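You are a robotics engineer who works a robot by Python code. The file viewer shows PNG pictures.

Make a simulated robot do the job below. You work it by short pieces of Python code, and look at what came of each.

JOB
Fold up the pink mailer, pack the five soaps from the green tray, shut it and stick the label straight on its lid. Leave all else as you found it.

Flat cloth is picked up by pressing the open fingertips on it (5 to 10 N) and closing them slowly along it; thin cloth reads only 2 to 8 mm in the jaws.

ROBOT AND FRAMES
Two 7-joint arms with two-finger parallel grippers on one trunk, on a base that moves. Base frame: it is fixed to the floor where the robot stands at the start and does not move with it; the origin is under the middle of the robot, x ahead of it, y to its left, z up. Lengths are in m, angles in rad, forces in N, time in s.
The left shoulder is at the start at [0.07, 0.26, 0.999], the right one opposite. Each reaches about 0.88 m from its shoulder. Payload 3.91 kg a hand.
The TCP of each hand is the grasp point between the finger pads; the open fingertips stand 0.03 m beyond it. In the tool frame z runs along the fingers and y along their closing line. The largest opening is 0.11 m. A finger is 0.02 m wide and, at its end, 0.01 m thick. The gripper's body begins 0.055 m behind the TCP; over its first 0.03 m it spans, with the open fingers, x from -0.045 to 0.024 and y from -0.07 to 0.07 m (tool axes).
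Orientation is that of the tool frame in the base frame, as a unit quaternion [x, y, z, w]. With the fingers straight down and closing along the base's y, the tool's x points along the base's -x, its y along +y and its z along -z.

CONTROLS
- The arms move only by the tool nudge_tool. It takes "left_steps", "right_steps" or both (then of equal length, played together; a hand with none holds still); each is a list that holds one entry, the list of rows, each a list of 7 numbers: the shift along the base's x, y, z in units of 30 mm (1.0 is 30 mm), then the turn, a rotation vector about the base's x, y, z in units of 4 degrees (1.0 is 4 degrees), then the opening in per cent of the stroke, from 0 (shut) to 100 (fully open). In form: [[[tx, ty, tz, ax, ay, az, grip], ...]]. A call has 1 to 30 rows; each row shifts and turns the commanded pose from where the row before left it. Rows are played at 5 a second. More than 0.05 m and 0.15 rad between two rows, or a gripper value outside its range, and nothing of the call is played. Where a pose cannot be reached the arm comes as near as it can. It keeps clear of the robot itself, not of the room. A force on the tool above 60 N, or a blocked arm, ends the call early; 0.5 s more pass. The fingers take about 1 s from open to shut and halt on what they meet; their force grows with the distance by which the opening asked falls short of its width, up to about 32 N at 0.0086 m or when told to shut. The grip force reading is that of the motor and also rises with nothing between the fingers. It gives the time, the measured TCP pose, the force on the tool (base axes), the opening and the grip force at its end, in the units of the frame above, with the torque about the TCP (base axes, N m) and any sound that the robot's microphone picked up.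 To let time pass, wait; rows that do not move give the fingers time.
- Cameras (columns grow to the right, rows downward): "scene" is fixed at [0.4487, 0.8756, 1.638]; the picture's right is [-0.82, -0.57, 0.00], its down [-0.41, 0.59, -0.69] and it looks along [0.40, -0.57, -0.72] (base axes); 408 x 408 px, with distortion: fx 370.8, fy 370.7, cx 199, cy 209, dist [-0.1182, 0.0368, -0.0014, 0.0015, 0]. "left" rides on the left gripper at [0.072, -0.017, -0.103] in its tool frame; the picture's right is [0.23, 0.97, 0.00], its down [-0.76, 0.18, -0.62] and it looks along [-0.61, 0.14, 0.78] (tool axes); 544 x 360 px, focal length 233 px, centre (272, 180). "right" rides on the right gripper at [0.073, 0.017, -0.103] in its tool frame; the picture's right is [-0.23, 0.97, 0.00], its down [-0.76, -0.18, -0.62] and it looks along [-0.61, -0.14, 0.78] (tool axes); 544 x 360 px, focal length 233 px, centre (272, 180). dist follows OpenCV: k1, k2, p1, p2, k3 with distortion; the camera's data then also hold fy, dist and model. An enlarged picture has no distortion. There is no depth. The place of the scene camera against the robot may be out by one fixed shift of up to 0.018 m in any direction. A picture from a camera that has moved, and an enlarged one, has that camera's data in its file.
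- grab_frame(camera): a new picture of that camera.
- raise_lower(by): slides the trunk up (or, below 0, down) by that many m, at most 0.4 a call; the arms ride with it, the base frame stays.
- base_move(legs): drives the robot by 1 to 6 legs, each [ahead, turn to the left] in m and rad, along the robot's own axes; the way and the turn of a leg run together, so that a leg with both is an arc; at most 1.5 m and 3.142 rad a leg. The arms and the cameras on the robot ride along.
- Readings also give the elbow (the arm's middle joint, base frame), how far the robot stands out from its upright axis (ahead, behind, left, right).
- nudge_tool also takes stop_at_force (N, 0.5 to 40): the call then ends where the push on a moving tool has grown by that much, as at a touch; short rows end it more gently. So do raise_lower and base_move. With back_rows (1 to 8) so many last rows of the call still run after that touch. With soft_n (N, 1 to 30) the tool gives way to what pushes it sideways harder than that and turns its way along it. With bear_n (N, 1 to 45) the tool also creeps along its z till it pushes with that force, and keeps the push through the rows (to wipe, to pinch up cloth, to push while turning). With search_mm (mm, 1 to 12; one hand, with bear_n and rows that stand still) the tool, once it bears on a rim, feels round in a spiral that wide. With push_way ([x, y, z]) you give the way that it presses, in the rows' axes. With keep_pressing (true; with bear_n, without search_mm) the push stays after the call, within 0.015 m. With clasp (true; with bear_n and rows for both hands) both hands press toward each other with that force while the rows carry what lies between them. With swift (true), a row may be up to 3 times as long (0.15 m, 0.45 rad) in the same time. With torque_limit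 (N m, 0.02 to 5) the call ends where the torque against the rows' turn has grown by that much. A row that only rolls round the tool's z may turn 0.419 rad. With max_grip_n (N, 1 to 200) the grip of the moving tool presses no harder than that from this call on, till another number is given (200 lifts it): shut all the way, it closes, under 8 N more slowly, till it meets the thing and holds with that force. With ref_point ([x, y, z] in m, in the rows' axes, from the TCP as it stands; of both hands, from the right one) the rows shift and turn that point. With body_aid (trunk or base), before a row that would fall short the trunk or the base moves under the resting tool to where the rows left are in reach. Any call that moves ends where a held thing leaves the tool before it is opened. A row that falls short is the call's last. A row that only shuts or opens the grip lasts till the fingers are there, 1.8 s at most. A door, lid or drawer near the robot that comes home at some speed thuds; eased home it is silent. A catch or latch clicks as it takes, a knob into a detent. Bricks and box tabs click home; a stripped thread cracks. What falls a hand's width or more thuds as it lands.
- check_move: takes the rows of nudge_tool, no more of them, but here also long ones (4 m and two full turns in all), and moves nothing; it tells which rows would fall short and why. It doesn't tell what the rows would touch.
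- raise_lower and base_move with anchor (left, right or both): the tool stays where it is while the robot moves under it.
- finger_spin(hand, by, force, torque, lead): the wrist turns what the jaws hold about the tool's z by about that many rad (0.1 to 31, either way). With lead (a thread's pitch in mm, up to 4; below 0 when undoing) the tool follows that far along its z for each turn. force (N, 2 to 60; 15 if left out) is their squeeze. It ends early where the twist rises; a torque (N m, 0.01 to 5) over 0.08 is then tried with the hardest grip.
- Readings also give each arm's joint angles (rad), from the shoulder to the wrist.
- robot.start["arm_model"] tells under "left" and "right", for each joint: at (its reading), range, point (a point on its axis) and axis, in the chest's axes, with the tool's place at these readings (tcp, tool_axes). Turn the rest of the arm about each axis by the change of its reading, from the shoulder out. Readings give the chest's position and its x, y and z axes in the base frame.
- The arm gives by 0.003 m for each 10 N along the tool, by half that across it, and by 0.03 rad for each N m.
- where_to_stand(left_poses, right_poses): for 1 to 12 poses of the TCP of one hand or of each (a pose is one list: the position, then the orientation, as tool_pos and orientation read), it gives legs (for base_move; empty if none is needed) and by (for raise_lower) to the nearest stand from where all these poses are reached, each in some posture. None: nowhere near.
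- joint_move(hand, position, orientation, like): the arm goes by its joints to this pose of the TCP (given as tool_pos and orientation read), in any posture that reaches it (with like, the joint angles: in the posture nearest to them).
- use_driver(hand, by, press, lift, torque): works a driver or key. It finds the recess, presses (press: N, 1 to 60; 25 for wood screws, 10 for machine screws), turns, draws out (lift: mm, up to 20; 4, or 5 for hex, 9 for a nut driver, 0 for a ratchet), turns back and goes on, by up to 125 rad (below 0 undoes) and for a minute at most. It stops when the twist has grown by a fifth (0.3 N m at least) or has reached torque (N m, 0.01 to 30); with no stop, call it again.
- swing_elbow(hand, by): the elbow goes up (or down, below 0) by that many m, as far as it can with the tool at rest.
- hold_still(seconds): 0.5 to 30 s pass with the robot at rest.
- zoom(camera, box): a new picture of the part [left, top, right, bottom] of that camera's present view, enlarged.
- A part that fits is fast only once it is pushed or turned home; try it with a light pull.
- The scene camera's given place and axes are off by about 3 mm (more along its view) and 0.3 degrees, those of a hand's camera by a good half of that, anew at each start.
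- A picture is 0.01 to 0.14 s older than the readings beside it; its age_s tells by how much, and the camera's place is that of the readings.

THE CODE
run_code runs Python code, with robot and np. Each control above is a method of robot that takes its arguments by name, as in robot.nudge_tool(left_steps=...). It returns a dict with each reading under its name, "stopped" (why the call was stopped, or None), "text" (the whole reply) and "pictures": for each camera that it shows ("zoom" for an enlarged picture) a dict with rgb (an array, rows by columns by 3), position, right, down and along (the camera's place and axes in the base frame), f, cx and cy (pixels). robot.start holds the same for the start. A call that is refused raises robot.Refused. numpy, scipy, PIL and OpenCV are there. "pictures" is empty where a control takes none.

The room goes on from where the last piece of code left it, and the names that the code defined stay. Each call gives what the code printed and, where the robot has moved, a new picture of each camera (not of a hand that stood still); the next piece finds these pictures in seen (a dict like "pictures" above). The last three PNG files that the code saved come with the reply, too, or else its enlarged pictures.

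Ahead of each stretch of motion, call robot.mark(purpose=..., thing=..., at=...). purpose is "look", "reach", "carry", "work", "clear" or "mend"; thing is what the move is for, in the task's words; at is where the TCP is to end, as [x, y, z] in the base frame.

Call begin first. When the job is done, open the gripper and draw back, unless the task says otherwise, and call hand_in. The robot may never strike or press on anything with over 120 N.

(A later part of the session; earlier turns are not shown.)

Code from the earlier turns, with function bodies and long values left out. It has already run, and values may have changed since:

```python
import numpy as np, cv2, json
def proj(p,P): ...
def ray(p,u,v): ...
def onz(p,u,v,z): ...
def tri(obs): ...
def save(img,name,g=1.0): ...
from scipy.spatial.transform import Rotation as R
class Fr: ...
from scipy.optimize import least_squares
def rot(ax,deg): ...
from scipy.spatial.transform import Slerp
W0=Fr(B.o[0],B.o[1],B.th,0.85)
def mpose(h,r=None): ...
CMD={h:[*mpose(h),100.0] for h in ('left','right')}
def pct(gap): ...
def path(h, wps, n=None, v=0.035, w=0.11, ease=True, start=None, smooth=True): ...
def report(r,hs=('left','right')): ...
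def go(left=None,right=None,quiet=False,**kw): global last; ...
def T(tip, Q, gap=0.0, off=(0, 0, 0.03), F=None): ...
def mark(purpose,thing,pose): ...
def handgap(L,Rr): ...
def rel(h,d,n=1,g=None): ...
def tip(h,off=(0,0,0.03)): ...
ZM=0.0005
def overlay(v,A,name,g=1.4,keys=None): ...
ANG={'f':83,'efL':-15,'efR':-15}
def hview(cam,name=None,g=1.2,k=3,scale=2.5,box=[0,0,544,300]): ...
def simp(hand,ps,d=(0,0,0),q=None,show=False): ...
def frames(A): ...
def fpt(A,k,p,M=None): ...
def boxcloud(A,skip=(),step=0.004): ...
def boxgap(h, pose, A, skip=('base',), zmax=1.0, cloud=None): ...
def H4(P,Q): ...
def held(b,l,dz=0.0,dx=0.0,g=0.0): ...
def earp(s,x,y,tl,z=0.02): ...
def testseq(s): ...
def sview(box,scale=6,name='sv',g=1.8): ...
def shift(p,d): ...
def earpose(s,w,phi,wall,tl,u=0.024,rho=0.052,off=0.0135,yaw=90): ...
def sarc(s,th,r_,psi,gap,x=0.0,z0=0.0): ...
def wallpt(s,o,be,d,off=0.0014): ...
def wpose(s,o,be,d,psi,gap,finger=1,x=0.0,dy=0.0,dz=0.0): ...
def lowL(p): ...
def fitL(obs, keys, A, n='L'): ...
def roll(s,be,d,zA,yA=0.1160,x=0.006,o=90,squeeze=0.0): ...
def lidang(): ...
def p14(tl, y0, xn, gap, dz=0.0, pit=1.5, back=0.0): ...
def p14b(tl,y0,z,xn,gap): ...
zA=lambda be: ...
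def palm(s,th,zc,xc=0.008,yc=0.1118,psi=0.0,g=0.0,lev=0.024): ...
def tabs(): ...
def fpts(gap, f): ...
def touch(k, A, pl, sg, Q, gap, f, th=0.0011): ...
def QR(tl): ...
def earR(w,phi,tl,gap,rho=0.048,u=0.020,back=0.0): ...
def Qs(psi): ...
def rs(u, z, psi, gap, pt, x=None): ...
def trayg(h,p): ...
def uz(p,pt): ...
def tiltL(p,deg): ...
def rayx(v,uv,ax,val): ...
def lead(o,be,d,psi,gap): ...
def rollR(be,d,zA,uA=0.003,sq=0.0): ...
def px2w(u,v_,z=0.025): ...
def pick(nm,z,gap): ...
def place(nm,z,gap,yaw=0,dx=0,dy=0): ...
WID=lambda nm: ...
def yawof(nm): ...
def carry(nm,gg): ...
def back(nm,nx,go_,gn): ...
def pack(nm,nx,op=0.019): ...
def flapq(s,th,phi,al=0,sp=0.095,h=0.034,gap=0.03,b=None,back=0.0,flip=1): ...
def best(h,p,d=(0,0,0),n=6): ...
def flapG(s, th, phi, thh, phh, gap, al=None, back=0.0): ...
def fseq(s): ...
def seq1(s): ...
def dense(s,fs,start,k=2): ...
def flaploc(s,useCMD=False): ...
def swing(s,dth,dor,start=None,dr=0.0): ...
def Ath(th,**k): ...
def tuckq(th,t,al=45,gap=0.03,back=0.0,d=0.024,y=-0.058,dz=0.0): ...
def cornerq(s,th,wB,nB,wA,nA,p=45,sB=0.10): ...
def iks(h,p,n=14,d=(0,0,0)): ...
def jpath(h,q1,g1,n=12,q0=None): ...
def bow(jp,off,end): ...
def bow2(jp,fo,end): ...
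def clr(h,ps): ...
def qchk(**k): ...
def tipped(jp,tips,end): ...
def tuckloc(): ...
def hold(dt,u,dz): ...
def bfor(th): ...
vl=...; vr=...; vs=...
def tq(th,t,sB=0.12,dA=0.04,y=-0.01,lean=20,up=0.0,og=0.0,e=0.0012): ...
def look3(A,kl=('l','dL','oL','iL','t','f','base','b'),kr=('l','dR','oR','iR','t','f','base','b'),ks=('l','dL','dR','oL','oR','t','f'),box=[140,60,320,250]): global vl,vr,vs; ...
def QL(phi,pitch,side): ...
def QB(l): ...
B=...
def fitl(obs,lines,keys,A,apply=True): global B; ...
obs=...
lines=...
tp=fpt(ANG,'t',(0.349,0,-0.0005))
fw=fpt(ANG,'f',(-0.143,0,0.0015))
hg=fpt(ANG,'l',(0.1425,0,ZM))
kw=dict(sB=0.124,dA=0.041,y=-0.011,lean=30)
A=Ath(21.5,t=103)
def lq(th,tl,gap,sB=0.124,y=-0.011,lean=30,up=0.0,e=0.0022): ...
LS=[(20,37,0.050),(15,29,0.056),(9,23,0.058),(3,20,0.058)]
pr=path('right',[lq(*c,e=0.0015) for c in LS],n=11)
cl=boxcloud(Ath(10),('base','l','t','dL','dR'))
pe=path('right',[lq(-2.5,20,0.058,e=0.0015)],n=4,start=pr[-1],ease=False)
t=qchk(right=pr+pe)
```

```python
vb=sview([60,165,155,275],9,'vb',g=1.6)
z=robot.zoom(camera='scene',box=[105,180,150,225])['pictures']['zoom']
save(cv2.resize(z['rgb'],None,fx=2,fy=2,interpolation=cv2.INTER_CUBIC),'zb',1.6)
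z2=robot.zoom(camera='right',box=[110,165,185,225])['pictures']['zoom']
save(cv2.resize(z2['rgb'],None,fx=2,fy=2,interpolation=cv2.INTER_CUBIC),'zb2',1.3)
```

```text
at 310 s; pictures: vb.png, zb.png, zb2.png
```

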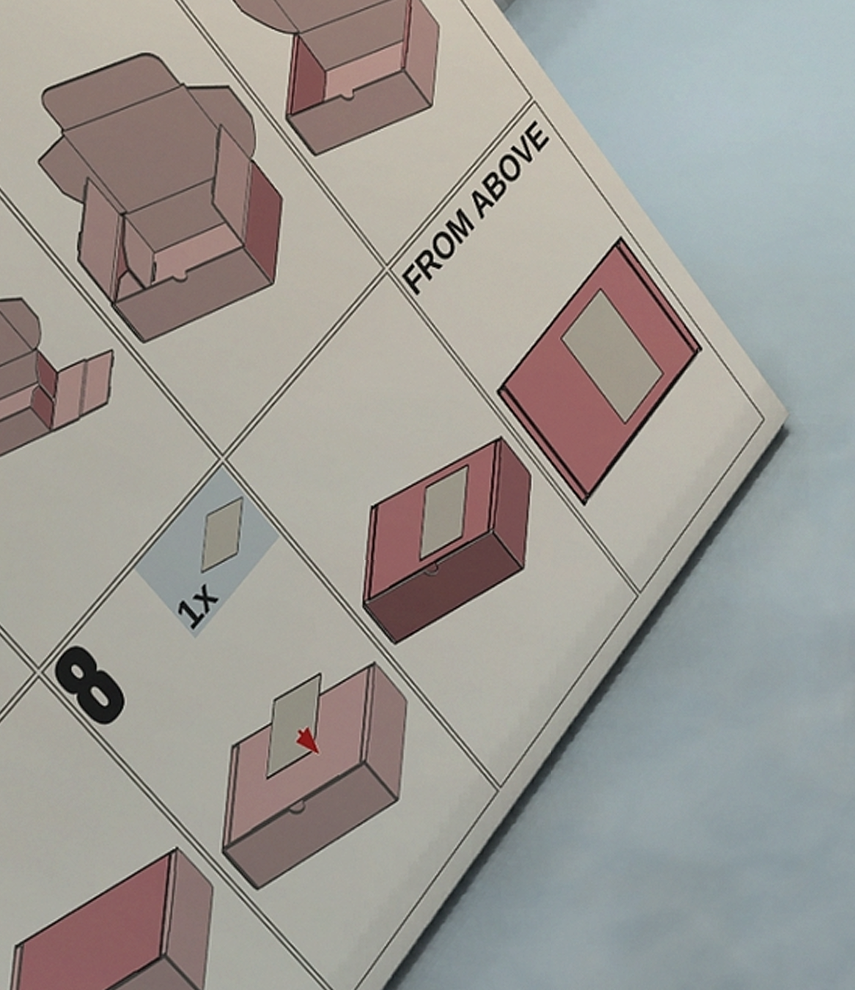

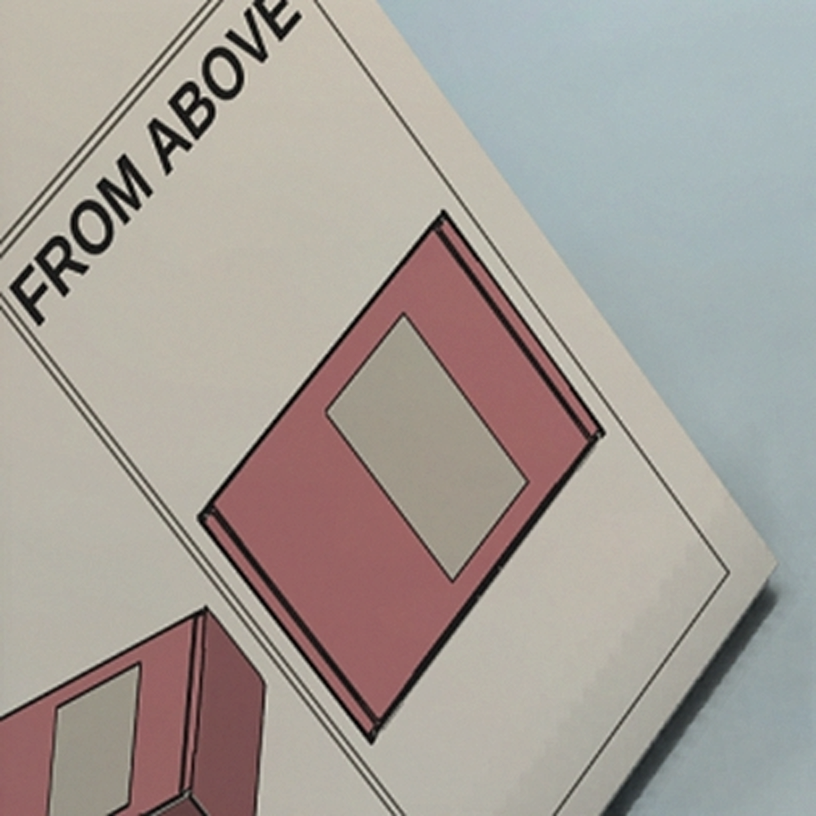

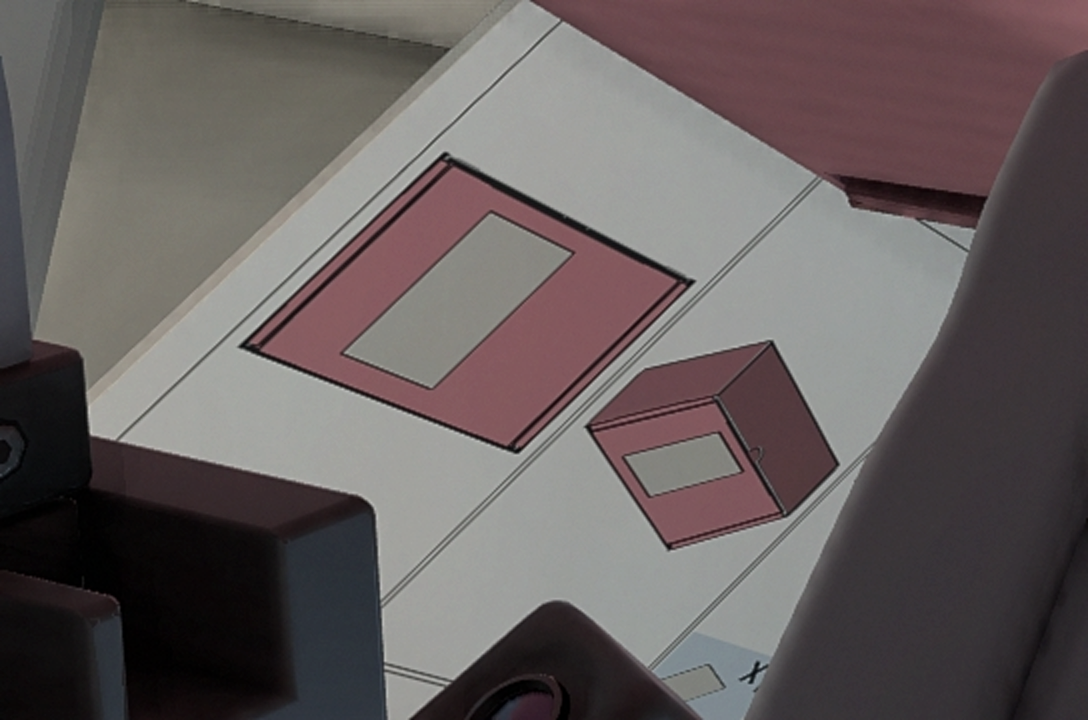

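```python
H=cv2.getPerspectiveTransform(np.float32([(197,517),(444,210),(606,434),(371,744)]),np.float32([(0.076,0.1165),(0.076,-0.1165),(-0.076,-0.1165),(-0.076,0.1165)]))
q=cv2.perspectiveTransform(np.float32([[(325,412),(404,313),(528,482),(453,582)]]),H)[0];print(q.round(4),q.mean(0))
H=cv2.getPerspectiveTransform(np.float32([(517,453),(239,347),(445,152),(695,282)]),np.float32([(0.076,0.1165),(0.076,-0.1165),(-0.076,-0.1165),(-0.076,0.1165)]))
q=cv2.perspectiveTransform(np.float32([[(432,389),(340,354),(492,212),(574,253)]]),H)[0];print(q.round(4),q.mean(0))
vd2=sview([190,215,275,295],12,'vd2',g=1.7)
```

```text
[[ 0.0575  0.0179]
 [ 0.0575 -0.0576]
 [-0.0568 -0.0577]
 [-0.0574  0.0175]] [ 0.00018615 -0.01997696]
[[ 0.0571  0.0178]
 [ 0.058  -0.0579]
 [-0.0573 -0.0564]
 [-0.0574  0.0175]] [ 9.4067305e-05 -1.9742092e-02]
at 310 s; pictures: vd2.png
```

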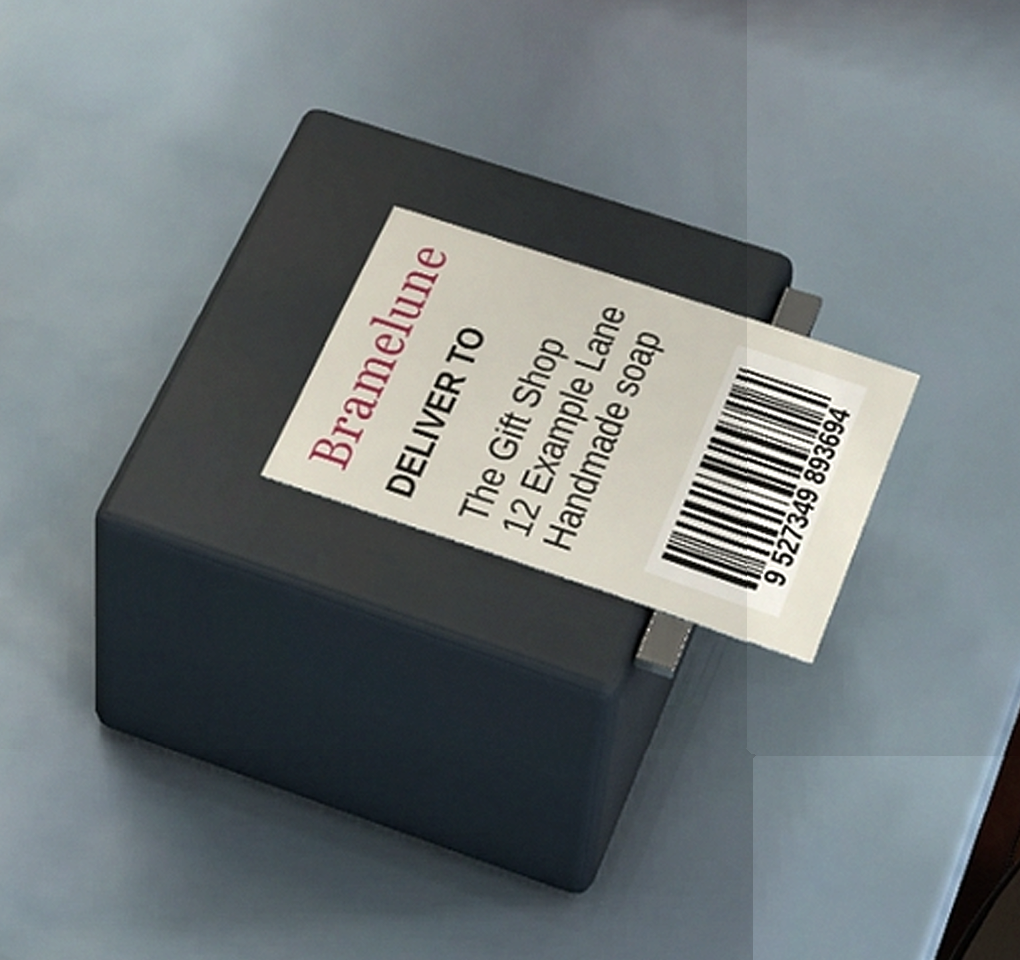

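```python
print([W0.l(onz(vd2,*u,0.85+0.070)).round(4) for u in [(822,299),(675,668),(790,289),(636,660)]])
print([W0.l(onz(vd2,*u,0.85)).round(4) for u in [(98,720),(590,893)]])
ANG.update(Ath(0,t=90,dL=89,dR=89))
phi=-25
QG=QL(phi,0,1)
def LG(d,gap,dz=0.0): # fingertip centre d beyond the label's near edge
    return T(np.array([-0.138,0.336,0.0705+dz])+QG[:,2]*d/QG[0,2],QG,gap,F=W0)
c0=tuple(CMD['left'])
Qm=Slerp([0,1],R.from_matrix([W0.R.T@c0[1],QG]))([0.12,0.45,0.8]).as_matrix()
W=[T((0.095,0.02,0.105),Qm[0],0.045,F=W0),T((0.01,0.20,0.15),Qm[1],0.04,F=W0),T((-0.125,0.32,0.135),Qm[2],0.03,F=W0),LG(-0.03,0.026,0.004)]
pl=path('left',W,v=0.04,w=0.12)
print(len(pl));print(qchk(left=pl),simp('left',pl))
Qp=rot('y',8)@QG
W2=[LG(0.016,0),LG(0.016,0,0.04),T((-0.09,0.15,0.125),QG,0,F=W0),T((-0.041,-0.02,0.11),rot('y',4)@QG,0),T((-0.041,-0.02,0.083),Qp,0)]
p2=path('left',W2,start=pl[-1]);print(qchk(left=pl[::3]+p2),simp('left',pl+p2))
print(rot('y',8)@np.array([1,0,0]))
def QP(lean,tl=0):
    t_=np.radians(tl);d0=np.array([np.sin(t_),0,-np.cos(t_)]);l=np.radians(lean);Y=np.array([0,1.,0]);zt=d0*np.cos(l)+Y*np.sin(l);xt=-(Y*np.cos(l)-d0*np.sin(l));return np.c_[xt,np.cross(zt,xt),zt]
pr=path('right',[shift(tuple(CMD['right']),(0.003,-0.003,0.025)),T((0.04,-0.07,0.13),QP(0),0.0)])
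pr3=path('right',[T((0.045,-0.02,0.07),QP(0),0.0),T((-0.045,-0.02,0.07),QP(0),0.0)],start=pr[-1])
print(len(pr),qchk(right=pr+pr3),simp('right',pr+pr3))
```

```text
[array([-0.1135,  0.2862,  0.07  ]), array([-0.1142,  0.3849,  0.07  ]), array([-0.1067,  0.2862,  0.07  ]), array([-0.1067,  0.3861,  0.07  ])]
[array([0.0017, 0.3971, 0.    ]), array([-0.1064,  0.3957,  0.    ])]
16
every row is in reach (np.float64(0.0), np.float64(0.252), array([-0.49379034,  0.86854238, -0.96945897,  1.51523863,  1.08121733,
        0.66580902, -0.72624322]))
every row is in reach (np.float64(0.0), np.float64(0.252), array([-0.18283722,  0.1975222 , -1.14064236,  1.67656803,  0.7630138 ,
        0.03995295, -1.4700512 ]))
[ 0.99026807  0.         -0.1391731 ]
8 every row is in reach (np.float64(0.0), np.float64(0.277), array([ 1.32178671, -0.03242087, -2.00503851,  1.73742754, -1.18923791,
       -0.31434908,  1.7129326 ]))
at 310 s; pictures: scene
```

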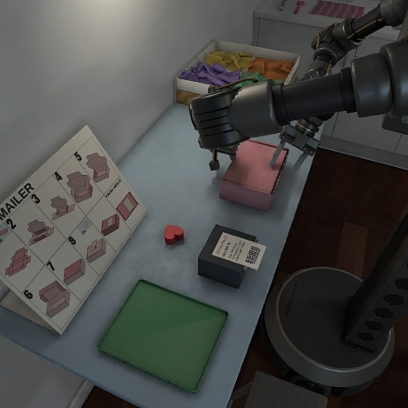

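```python
def grid(x0,x1,y0,y1,z0,z1,s=0.004):
    g=np.stack(np.meshgrid(*[np.linspace(a_,b_,max(1,int(abs(b_-a_)/s)+1)) for a_,b_ in((x0,x1),(y0,y1),(z0,z1))],indexing='ij'),-1).reshape(-1,3);return g
dispW=np.vstack([grid(-0.107,0.002,0.278,0.397,0.07,0.07),grid(-0.107,-0.107,0.278,0.397,0,0.07),grid(-0.107,0.002,0.278,0.278,0,0.07),grid(-0.107,0.002,0.397,0.397,0,0.07),grid(-0.114,-0.107,0.286,0.386,0.066,0.07,0.002)])
labW=grid(-0.138,-0.024,0.298,0.374,0.0705,0.0705,0.003)
tabW=grid(-0.177,0.15,-0.2,0.7,0,0,0.01)
toB=lambda X:B.l(W0.w(X))
cloud=np.vstack([boxcloud(ANG,('base',)),toB(dispW),toB(labW),toB(tabW)])
W=[T((0.095,0.02,0.11),Qm[0],0.045,F=W0),T((0.0,0.20,0.155),Qm[1],0.04,F=W0),T((-0.14,0.325,0.135),Qm[2],0.03,F=W0),LG(-0.03,0.026,0.002)]
pl=path('left',W,v=0.04,w=0.12)
print([boxgap('left',p,ANG,cloud=cloud)[0] for p in pl])
cr=tuple(CMD['right'])
pr=path('right',[shift(cr,(0.003,-0.004,0.033)),T((0.035,-0.07,0.135),QP(0),0.0)],n=10);pr=pr+[pr[-1]]*(len(pl)-len(pr))
print([boxgap('right',p,ANG,cloud=cloud)[0] for p in pr])
print([round(handgap(a_,b_),3) for a_,b_ in zip(pl,pr)])
print(qchk(left=pl,right=pr))
```

```text
[3, 30, 41, 48, 55, 72, 93, 83, 65, 55, 49, 42, 34, 23, 24, 28]
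[15, 24, 29, 37, 46, 54, 60, 64, 66, 67, 67, 67, 67, 67, 67, 67]
[np.float64(0.109), np.float64(0.112), np.float64(0.118), np.float64(0.126), np.float64(0.143), np.float64(0.173), np.float64(0.208), np.float64(0.233), np.float64(0.266), np.float64(0.299), np.float64(0.331), np.float64(0.359), np.float64(0.38), np.float64(0.4), np.float64(0.414), np.float64(0.42)]
every row is in reach
at 310 s; pictures: scene
```

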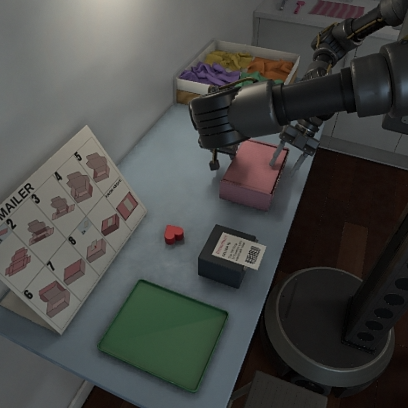

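```python
W[0]=T((0.102,0.02,0.11),Qm[0],0.045,F=W0)
pl=path('left',W,v=0.04,w=0.12);pr=(pr+[pr[-1]]*3)[:len(pl)]
t=qchk(left=pl,right=pr);print(t,clr('left',pl))
if t.startswith('every'):
    mark('reach','label on the dispenser',pl[-1])
    r=go(left=pl,right=pr)
    print(W0.l(np.array(r['left_elbow'])))
    vl=hview('left','vl');vr=hview('right','-');vs=sview([190,120,320,295],6,'vs')
    overlay(vr,ANG,'or',keys=['l','f','oL','oR'])
```

```text
every row is in reach 5
L tcp [-0.1588  0.3676  0.073 ] err mm [ 0.8 -2.8  0.5] rot err [-0.   0.  -0.3] F [0.6 1.  0.9] T [-0.04 -0.02  0.  ] gap 0.0258 0.0 q [-0.18  0.9  -1.56  1.41  1.48  0.46 -0.57]
R tcp [ 0.0343 -0.0687  0.1649] err mm [-0.7  1.3 -0.1] rot err [-0.1  0.1 -0.2] F [ 0.5  0.5 -0.3] T [-0.    0.02  0.01] gap 0.0 25.3 q [ 1.46  0.13 -1.89  1.71 -1.25 -0.16  1.53]
   None ['t: 313.7', "left joints allow a turn about the tool's z of: [2.269, -4.712]", "right joints allow a turn about the tool's z of: [1.396, -4.712]", 'stops so far: 1, the hardest at 62 N']
[-0.40538784  0.53240506  0.3062    ]
at 314 s; pictures: scene, right, left, vl.png, vs.png, or.png
```

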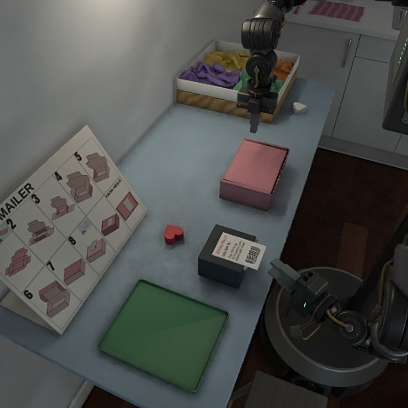

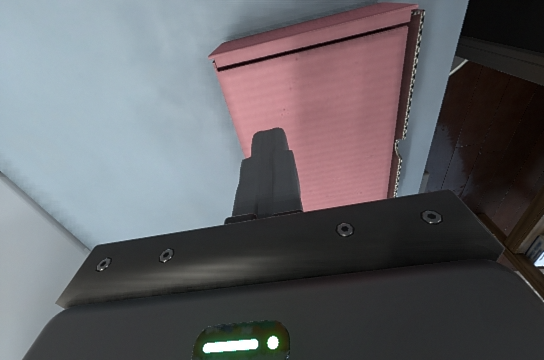

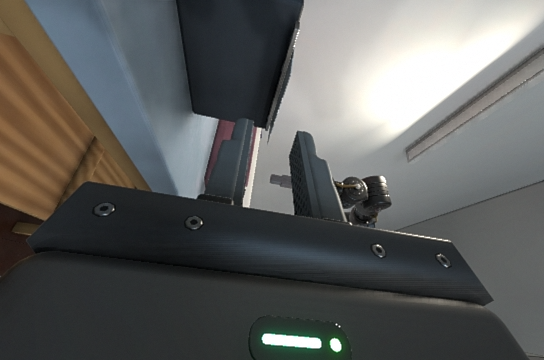

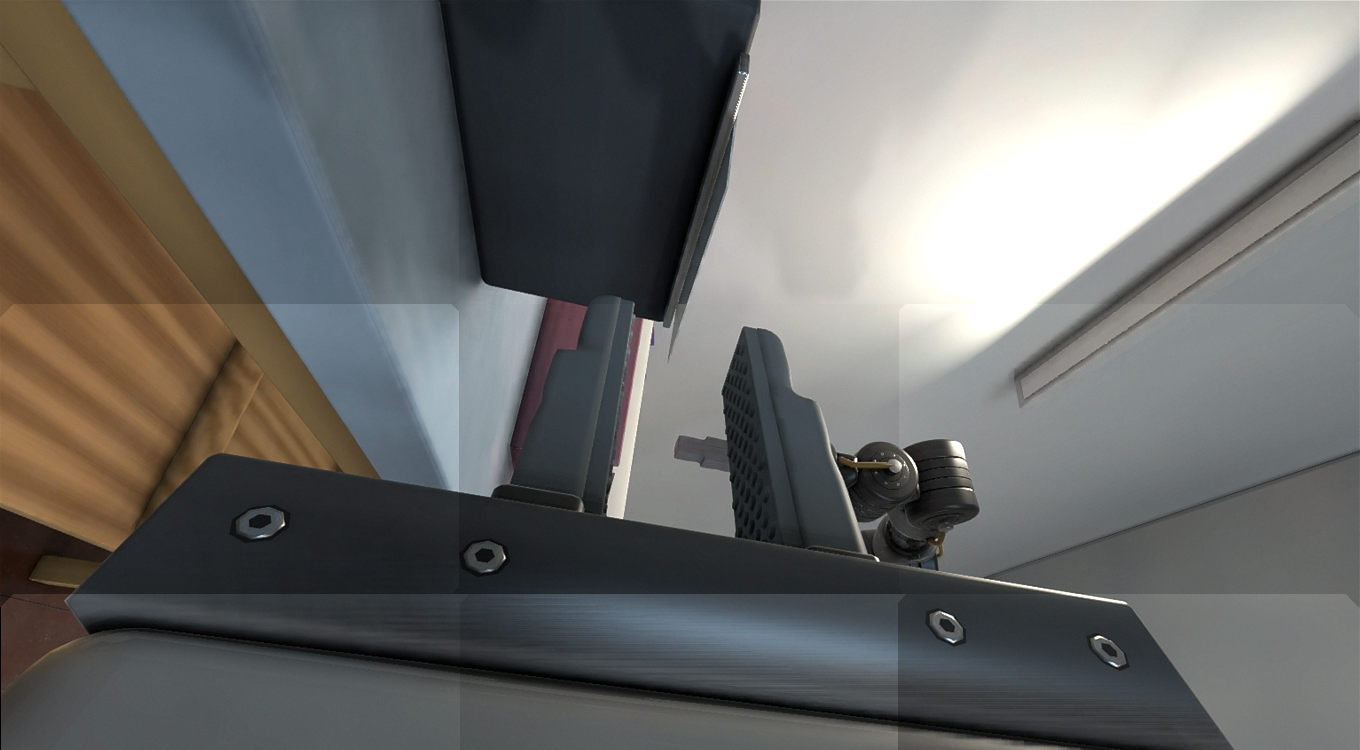

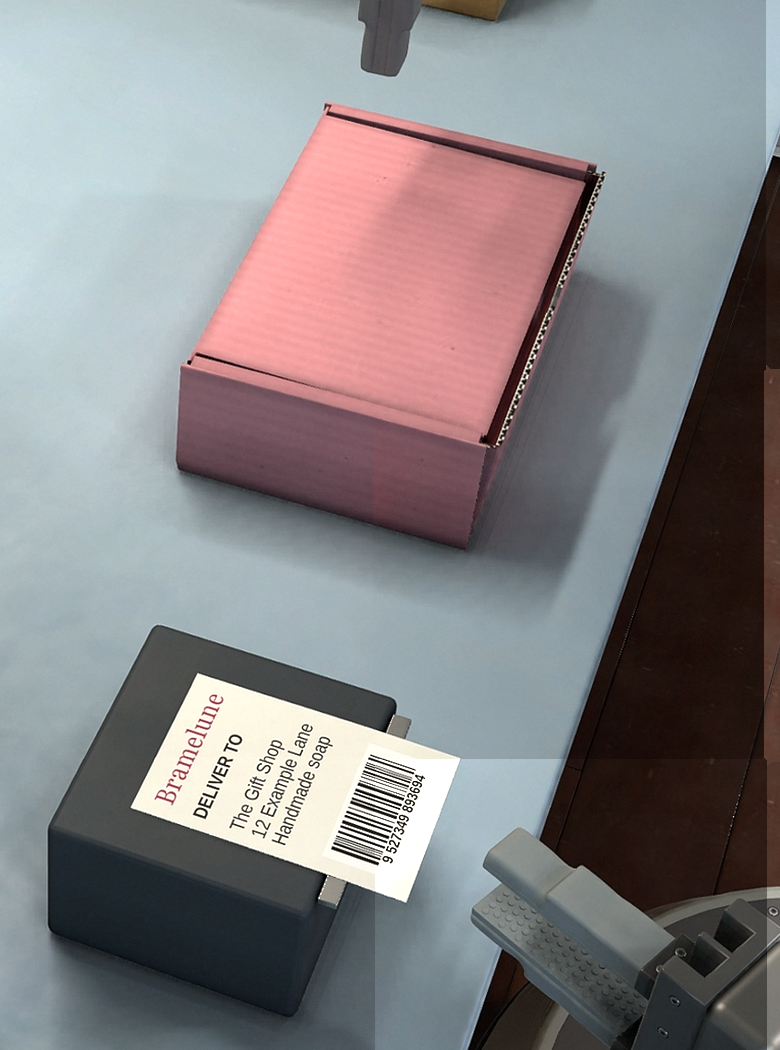

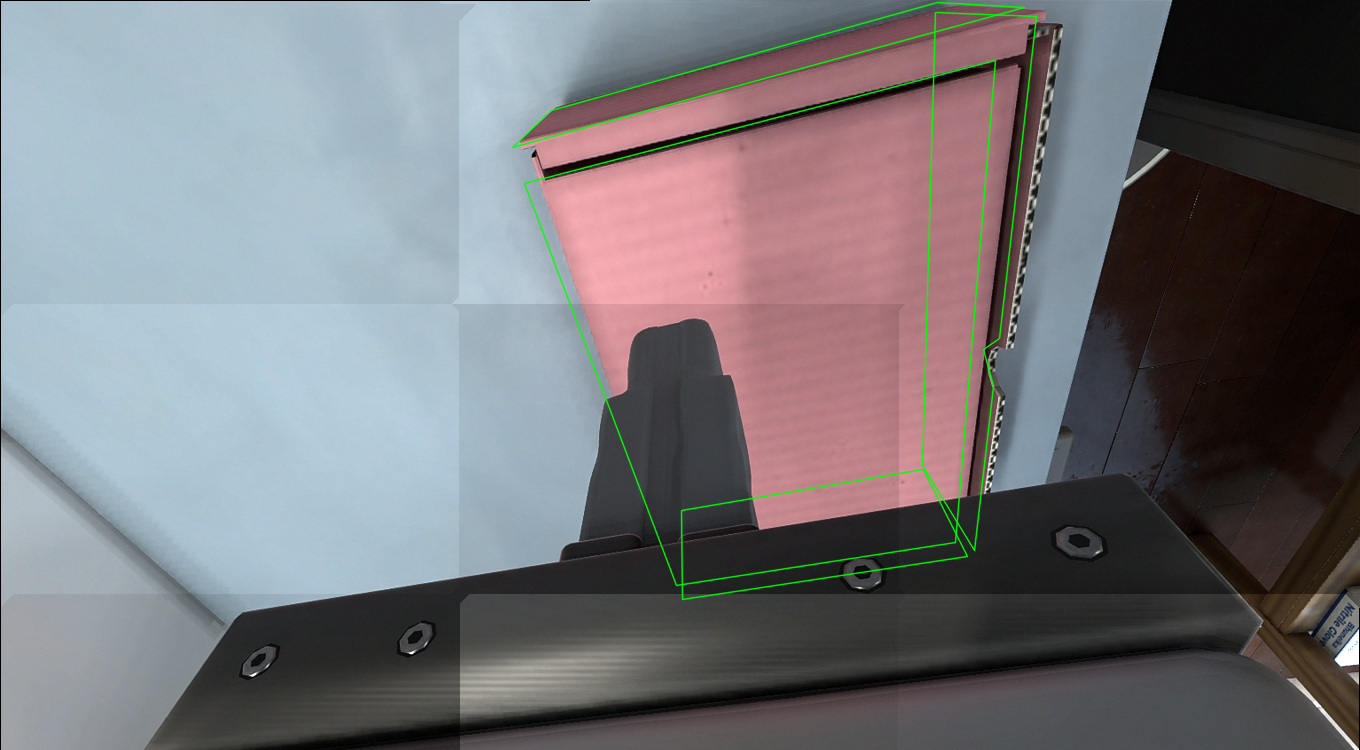

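```python
z=hview('left','-',scale=6,box=[230,0,330,160]);save(z['rgb'],'zl',1.3);vz=z
def plane_hit(v,uv,F,ax,val):
    o=F.l(v['position']);d=ray(v,*uv)@F.R;return o+d*(val-o[ax])/d[ax]
print(plane_hit(vl,(669,361),W0,1,0.2977),plane_hit(vl,(733,125),W0,1,0.3737),plane_hit(vl,(669,361),W0,0,-0.138),plane_hit(vl,(733,125),W0,0,-0.138))
print([W0.l(onz(vs,*u,0.9205)).round(4) for u in [(460,757),(408,904),(197,674),(130,808)]])
obs=[(vs,(177,469),'base',(0.075,0.116,0)),(vs,(467,549),'base',(-0.075,0.116,0)),(vs,(181,366),'oL',(0.075,0.184,0)),(vs,(485,447),'oL',(-0.075,0.184,0)),(vs,(598,165),'oR',(-0.075,-0.184,0)),(vs,(327,102),'oR',(0.075,-0.184,0)),
(vr,(522,147),'oR',(0.075,-0.184,0)),(vr,(1047,12),'oR',(-0.075,-0.184,0)),(vr,(1019,67),'l',(0.287,-0.104,0)),(vs,(584,183),'l',(0.287,-0.104,0)),(vr,(1057,26),'f',(-0.143,-0.112,ZM)),(vs,(603,174),'f',(-0.143,-0.112,ZM)),(vs,(496,445),'f',(-0.143,0.112,ZM))]
fitl(obs,[],['l','f'],ANG)
print(W0.l(B.o), np.degrees(B.th-W0.th), 180-ANG['b']-ANG['l'])
overlay(vs,ANG,'os',keys=['l','f','oL','oR']);overlay(vr,ANG,'or',keys=['l','f','oL','oR'])
```

```text
[-0.13345793  0.2977      0.0760335 ] [-0.10887265  0.3737      0.07612341] [-0.138       0.30410863  0.07530227] [-0.138       0.39291267  0.07219893]
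[array([-0.1376,  0.2975,  0.0705]), array([-0.1392,  0.3745,  0.0705]), array([-0.0237,  0.2986,  0.0705]), array([-0.0239,  0.3744,  0.0705])]
pose [-2.05  1.85 -1.65] {'l': np.float64(91.8), 'f': np.float64(86.5)} res mm [ 0.2 -0.7 -0.   0.6  1.2 -0.9  1.1 -0.1  0.7  0.8  0.9  0.5  1.6 -2.3
 -1.1  1.4 -2.7  0.9 -1.  -1.7 -0.9  0.8  0.9 -0.7  0.4  0. ]
[-0.02169467  0.00139977  0.        ] 0.8565773705893045 -0.7798627958217708
at 314 s; pictures: zl.png, os.png, or.png
```

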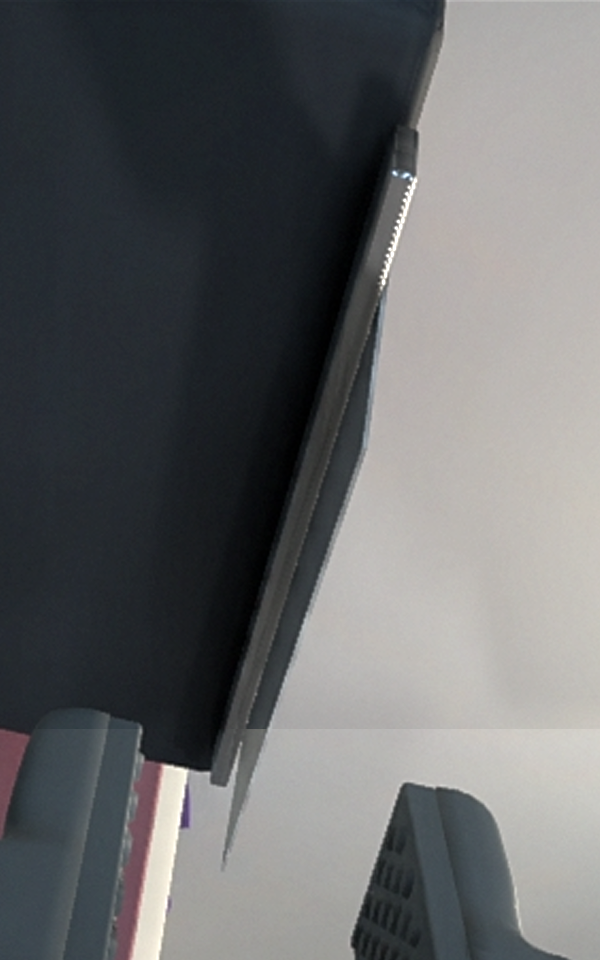

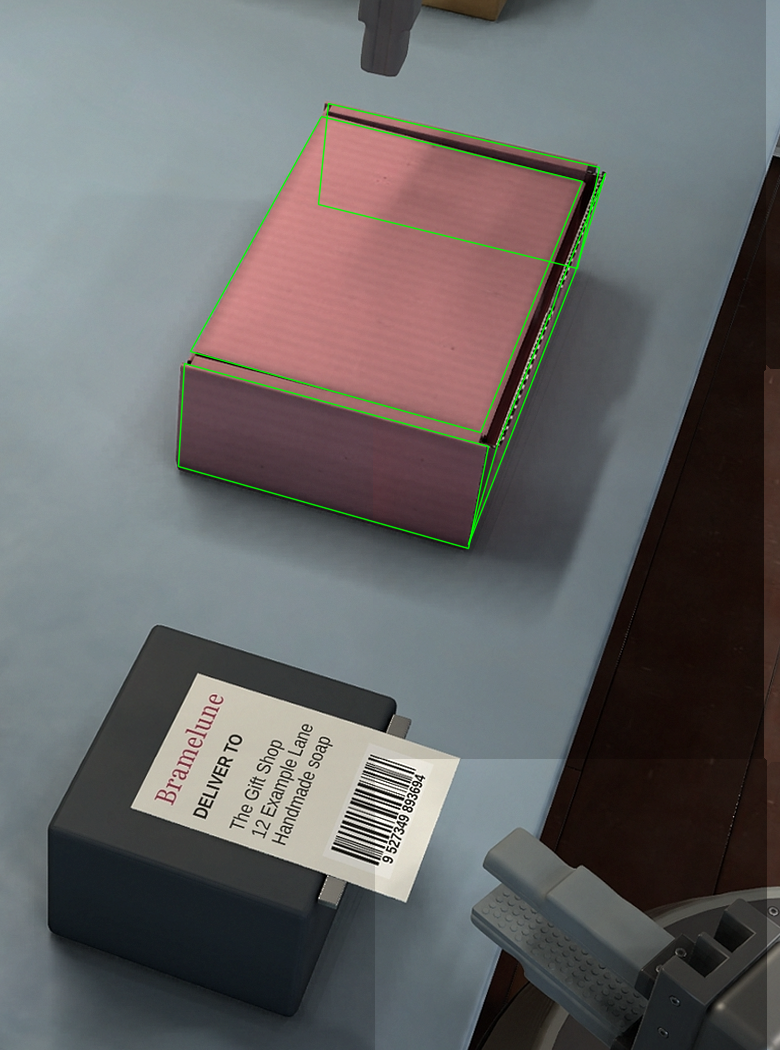

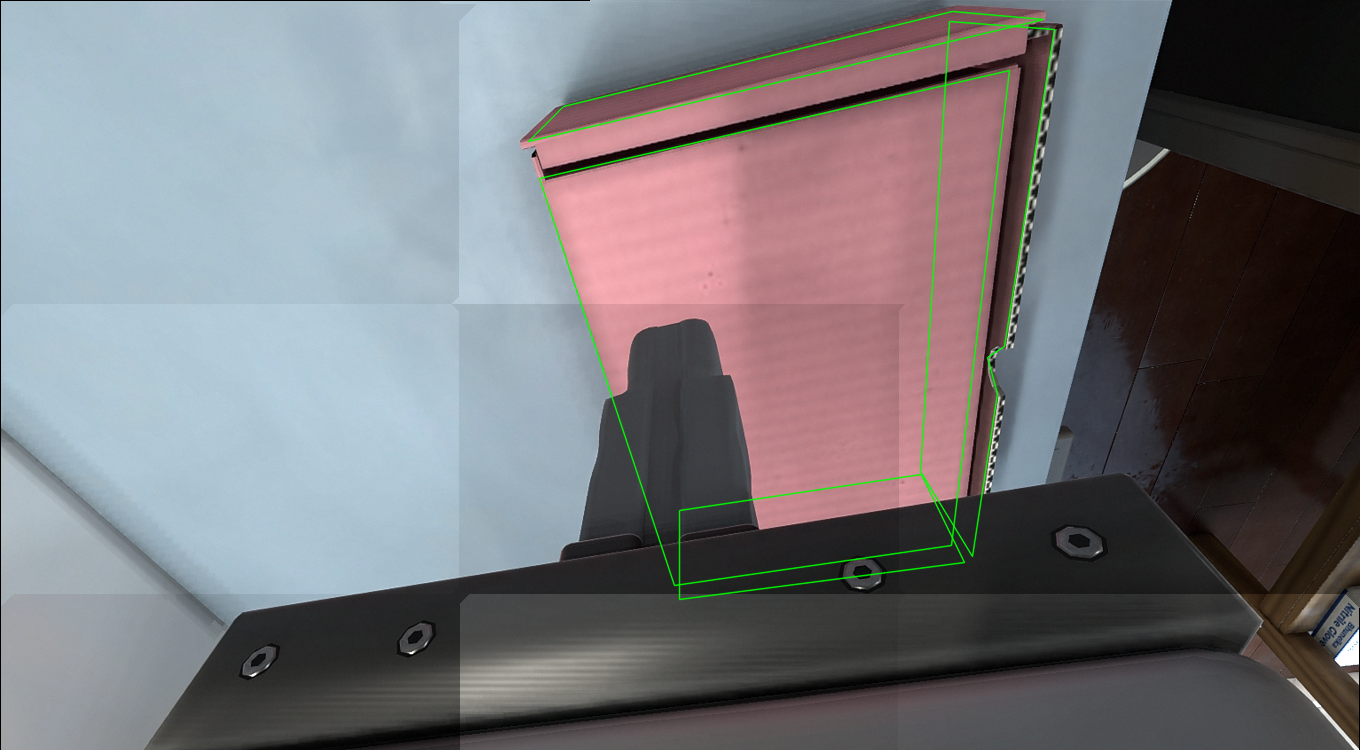

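```python
for ob in ([(vz,222,871),(vs,460,757)],[(vz,365,460),(vs,408,904)],[(vz,416,178),(vs,336,908)],[(vz,223,785),(vs,411,718)]):
    X,e=tri(ob);print(W0.l(X).round(4),e)
print(W0.l(B.w(tip('left'))), W0.l(CMD['left'][0]+0.03*CMD['left'][1][:,2]))
# where the scene camera sees the upper finger's tip, against the arm's reading
P,Q=mpose('left')
for sx in(-0.01,0.01):
    for sy in (0.0129,0.0229): print(sx,sy,proj(vs,P+Q@np.array([sx,sy,0.03]))[0].round(0), proj(vz,P+Q@np.array([sx,sy,0.03]))[0].round(0))
```

```text
[-0.1378  0.3017  0.0753] [array([0.5, 3.1]), array([-1.1,  0.6])]
[-0.1397  0.3779  0.0753] [array([ 0. , -0.1]), array([0.1, 0.1])]
[-0.1149  0.3906  0.0753] [array([0.2, 1.4]), array([-0.2,  0.3])]
[-0.1134  0.2901  0.075 ] [array([0.8, 4.6]), array([-1.6,  0.9])]
[-0.16719492  0.34710582  0.073     ] [-0.168       0.34998923  0.0725    ]
-0.01 0.0129 [521. 836.] [341. 960.]
-0.01 0.0229 [525. 821.] [425. 976.]
0.01 0.0129 [487. 865.] [391. 805.]
0.01 0.0229 [490. 849.] [482. 824.]
at 314 s; pictures: none, as the robot has not moved
```

```python
def LG(d,gap,dz=0.0):
    return T(np.array([-0.1385,0.3385,0.0750+dz])+QG[:,2]*(d-0.008)/QG[0,2]+[0.008,0,0],QG,gap,F=W0)
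pl=path('left',[LG(-0.008,0.02),LG(0.0155,0.014)],n=6)+[LG(0.0155,0.004),LG(0.0155,0.0)]
print(W0.l(pl[-1][0]+0.03*pl[-1][1][:,2]))
t=qchk(left=pl);print(t)
if t.startswith('every'):
    mark('reach','label: pinch its free end',pl[-1])
    r=go(left=pl)
    print(W0.l(B.w(tip('left'))))
    vl=hview('left','vl');vs=sview([200,215,300,305],9,'vs')
```

```text
[-0.123       0.33500269  0.075     ]
every row is in reach
L tcp [-0.1209  0.3468  0.0757] err mm [ 2.4 -1.4  0.7] rot err [ 0.1 -0.  -0.2] F [-1.4  1.2  3.1] T [-0.15 -0.07  0.05] gap 0.0003 32.1 q [-0.2   0.91 -1.34  1.51  1.24  0.48 -0.68]
   None ['t: 316.0', "left joints allow a turn about the tool's z of: [2.269, -4.712]", 'stops so far: 1, the hardest at 62 N']
[-0.12065676  0.33357045  0.07569292]
at 316 s; pictures: scene, left, vl.png, vs.png
```

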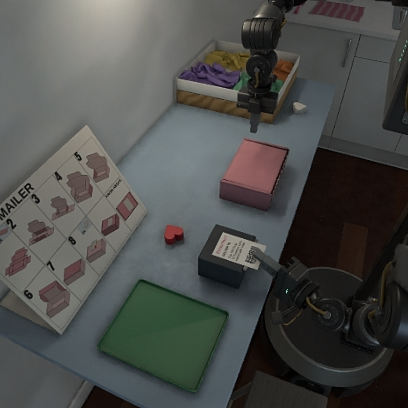

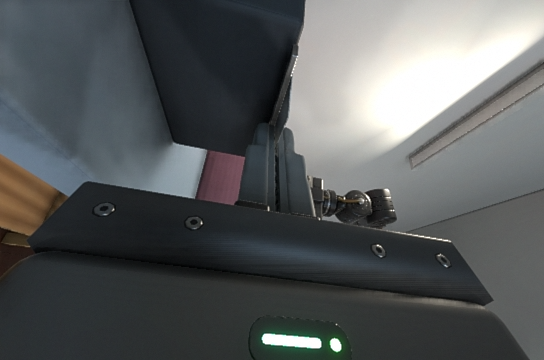

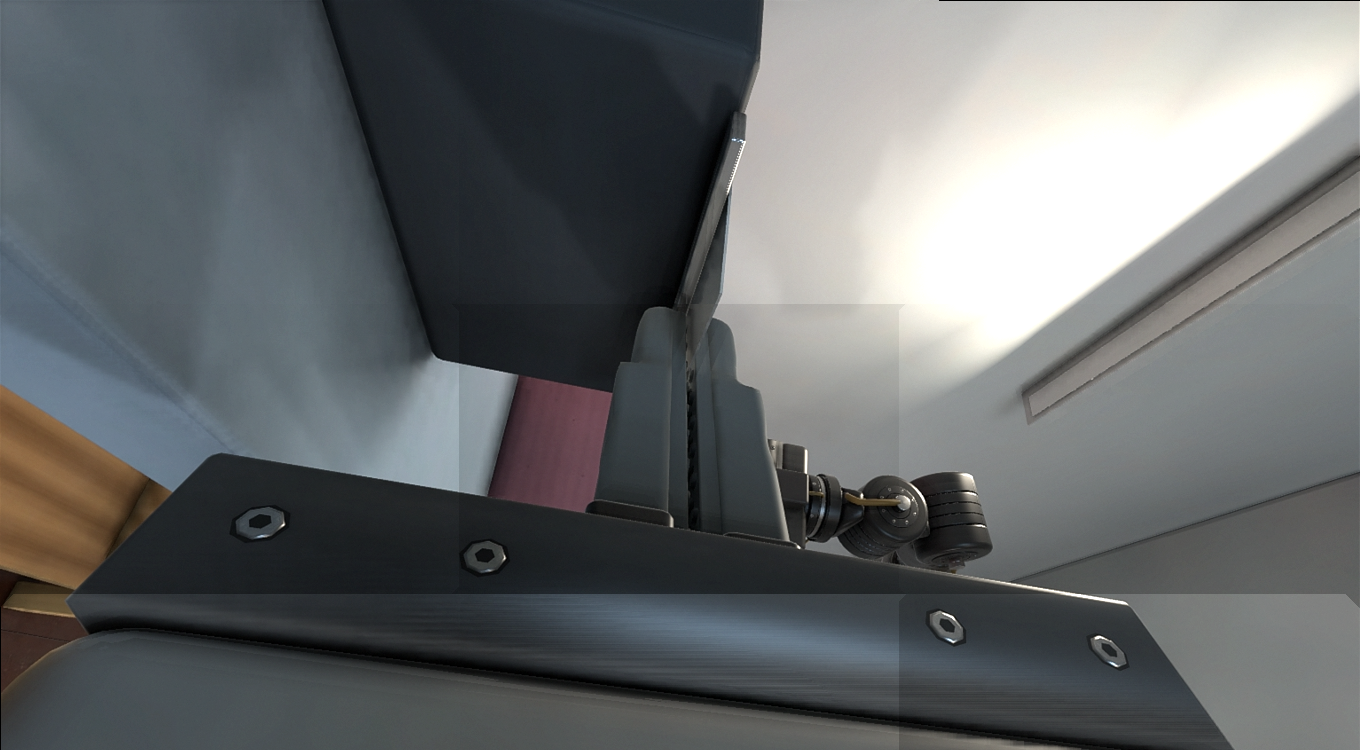

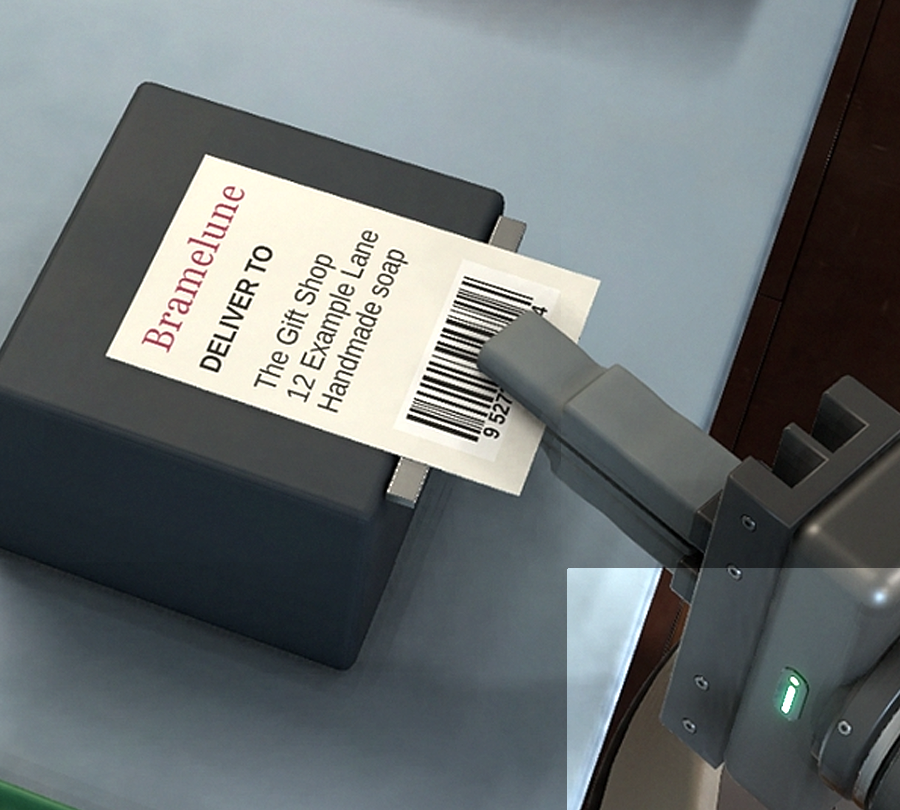

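```python
LCw=np.array([onz(vs,*u,0.85+0.0753) for u in [(206,154),(601,280),(519,496),(105,356)]])
print(W0.l(LCw).round(4))
P,Q=mpose('left');LCh=(LCw-P)@Q;print(LCh.round(4))
pl=rel('left',(-0.012,0,0.016),n=4)
mark('carry','label: draw it off the dispenser',pl[-1])
r=go(left=pl,stop_at_force=12)
vl=hview('left','vl');vs=sview([200,215,300,305],9,'vs')
```

```text
[[-0.0248  0.3017  0.0753]
 [-0.1383  0.3011  0.0753]
 [-0.1385  0.3767  0.0753]
 [-0.025   0.3775  0.0753]]
[[ 0.012  -0.0004  0.1303]
 [-0.0369 -0.0003  0.0279]
 [ 0.0314 -0.0005 -0.0045]
 [ 0.0805 -0.0005  0.0979]]
L tcp [-0.1343  0.3465  0.09  ] err mm [ 1.  -1.7 -1. ] rot err [ 0.3  0.1 -0.1] F [ 0.6 -0.4 -0.3] T [ 0.01 -0.02 -0.02] gap 0.0004 32.1 q [-0.25  0.95 -1.31  1.6   1.22  0.48 -0.74]
   None ['t: 317.4', "left joints allow a turn about the tool's z of: [2.269, -4.014]", 'stops so far: 1, the hardest at 62 N']
at 317 s; pictures: scene, left, vl.png, vs.png
```

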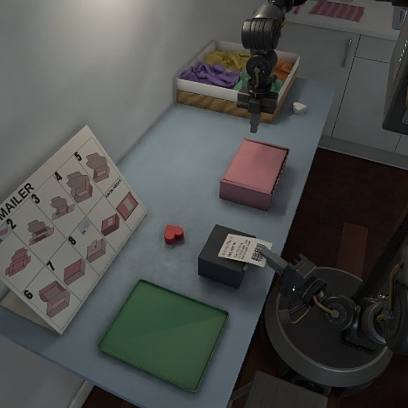

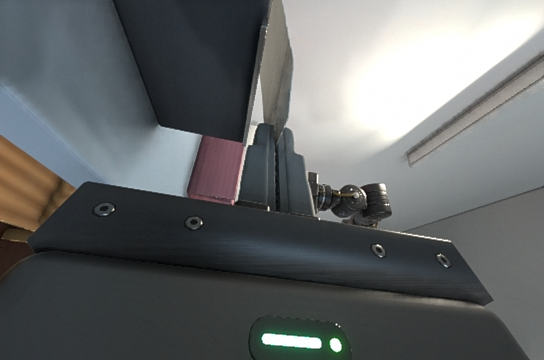

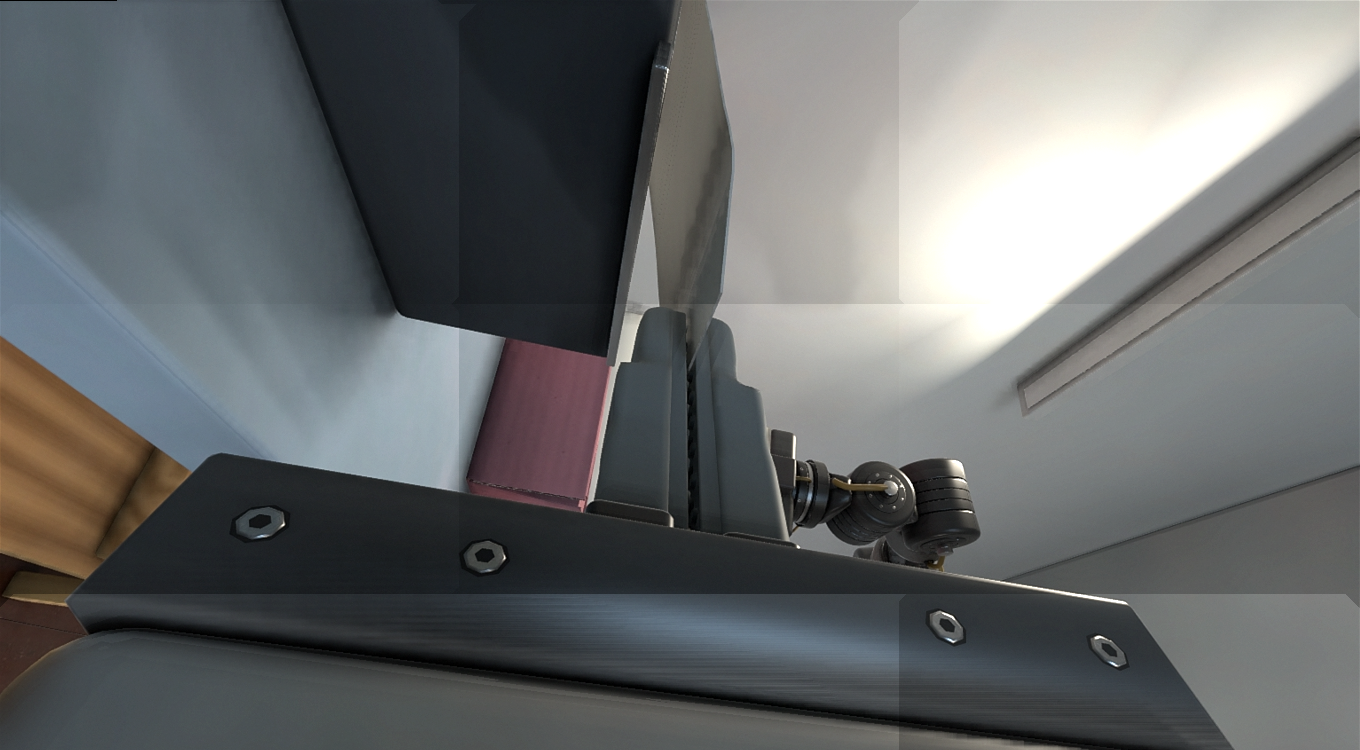

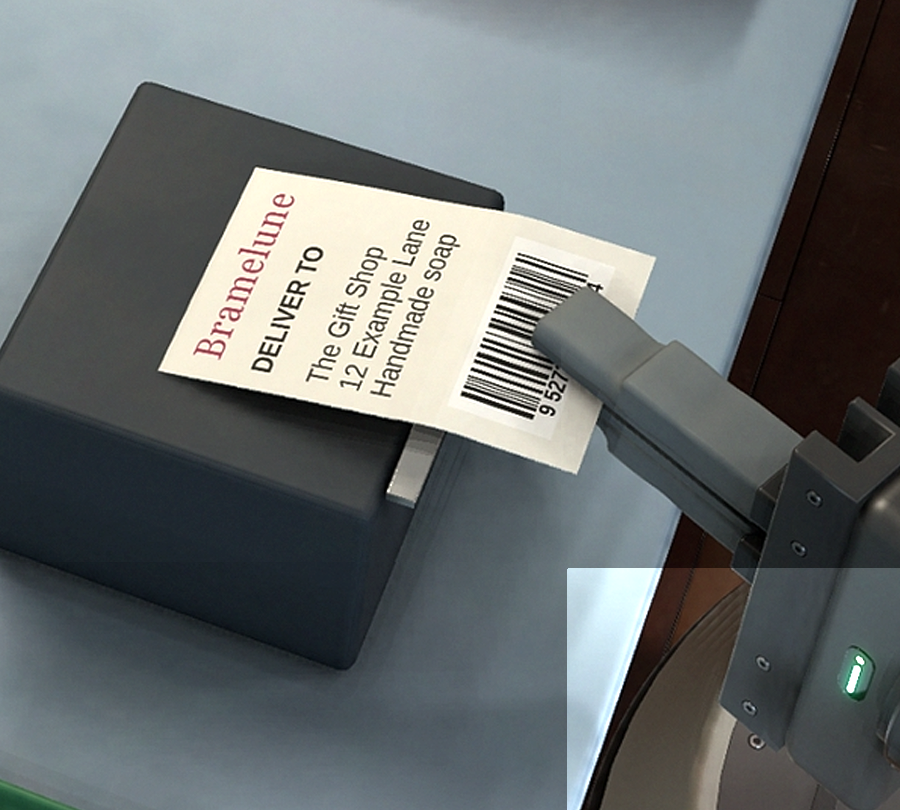

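```python
Rl=Q.T@W0.R@rot('z',0.3);oh=(LCh[1]+LCh[2])/2;oh[1]=0
def LP(o,pit=0,yaw=0,gap=0.0):
    Qh=B.R@rot('z',yaw)@rot('y',pit)@Rl.T
    return (B.w(o)-Qh@oh,Qh,pct(gap))
cl0=tuple(CMD['left'])
W=[shift(cl0,(0.0,-0.012,0.06)),LP((-0.085,0.17,0.165)),LP((-0.057,0.0,0.155))]
pl=path('left',W,v=0.03)
t=qchk(left=pl);print(len(pl),t,handgap(pl[-1],CMD['right']))
if t.startswith('every'):
    mark('carry','label: over the mailer lid',pl[-1])
    r=go(left=pl)
    vl=hview('left','vl');vr=hview('right','vr');vs=sview([205,115,315,225],8,'vs')
```

```text
15 every row is in reach 0.07110447738817088
L tcp [-0.066   0.0053  0.1559] err mm [ 0.4 -2.2  0.9] rot err [ 0.3  0.1 -0.3] F [-0.4 -0.5  0.6] T [ 0.   -0.03 -0.01] gap 0.0004 32.5 q [-0.03  0.33 -1.4   1.88  0.98 -0.01 -1.54]
   None ['t: 320.9', "left joints allow a turn about the tool's z of: [1.571, -4.712]", 'stops so far: 1, the hardest at 62 N']
at 321 s; pictures: scene, left, vl.png, vr.png, vs.png
```

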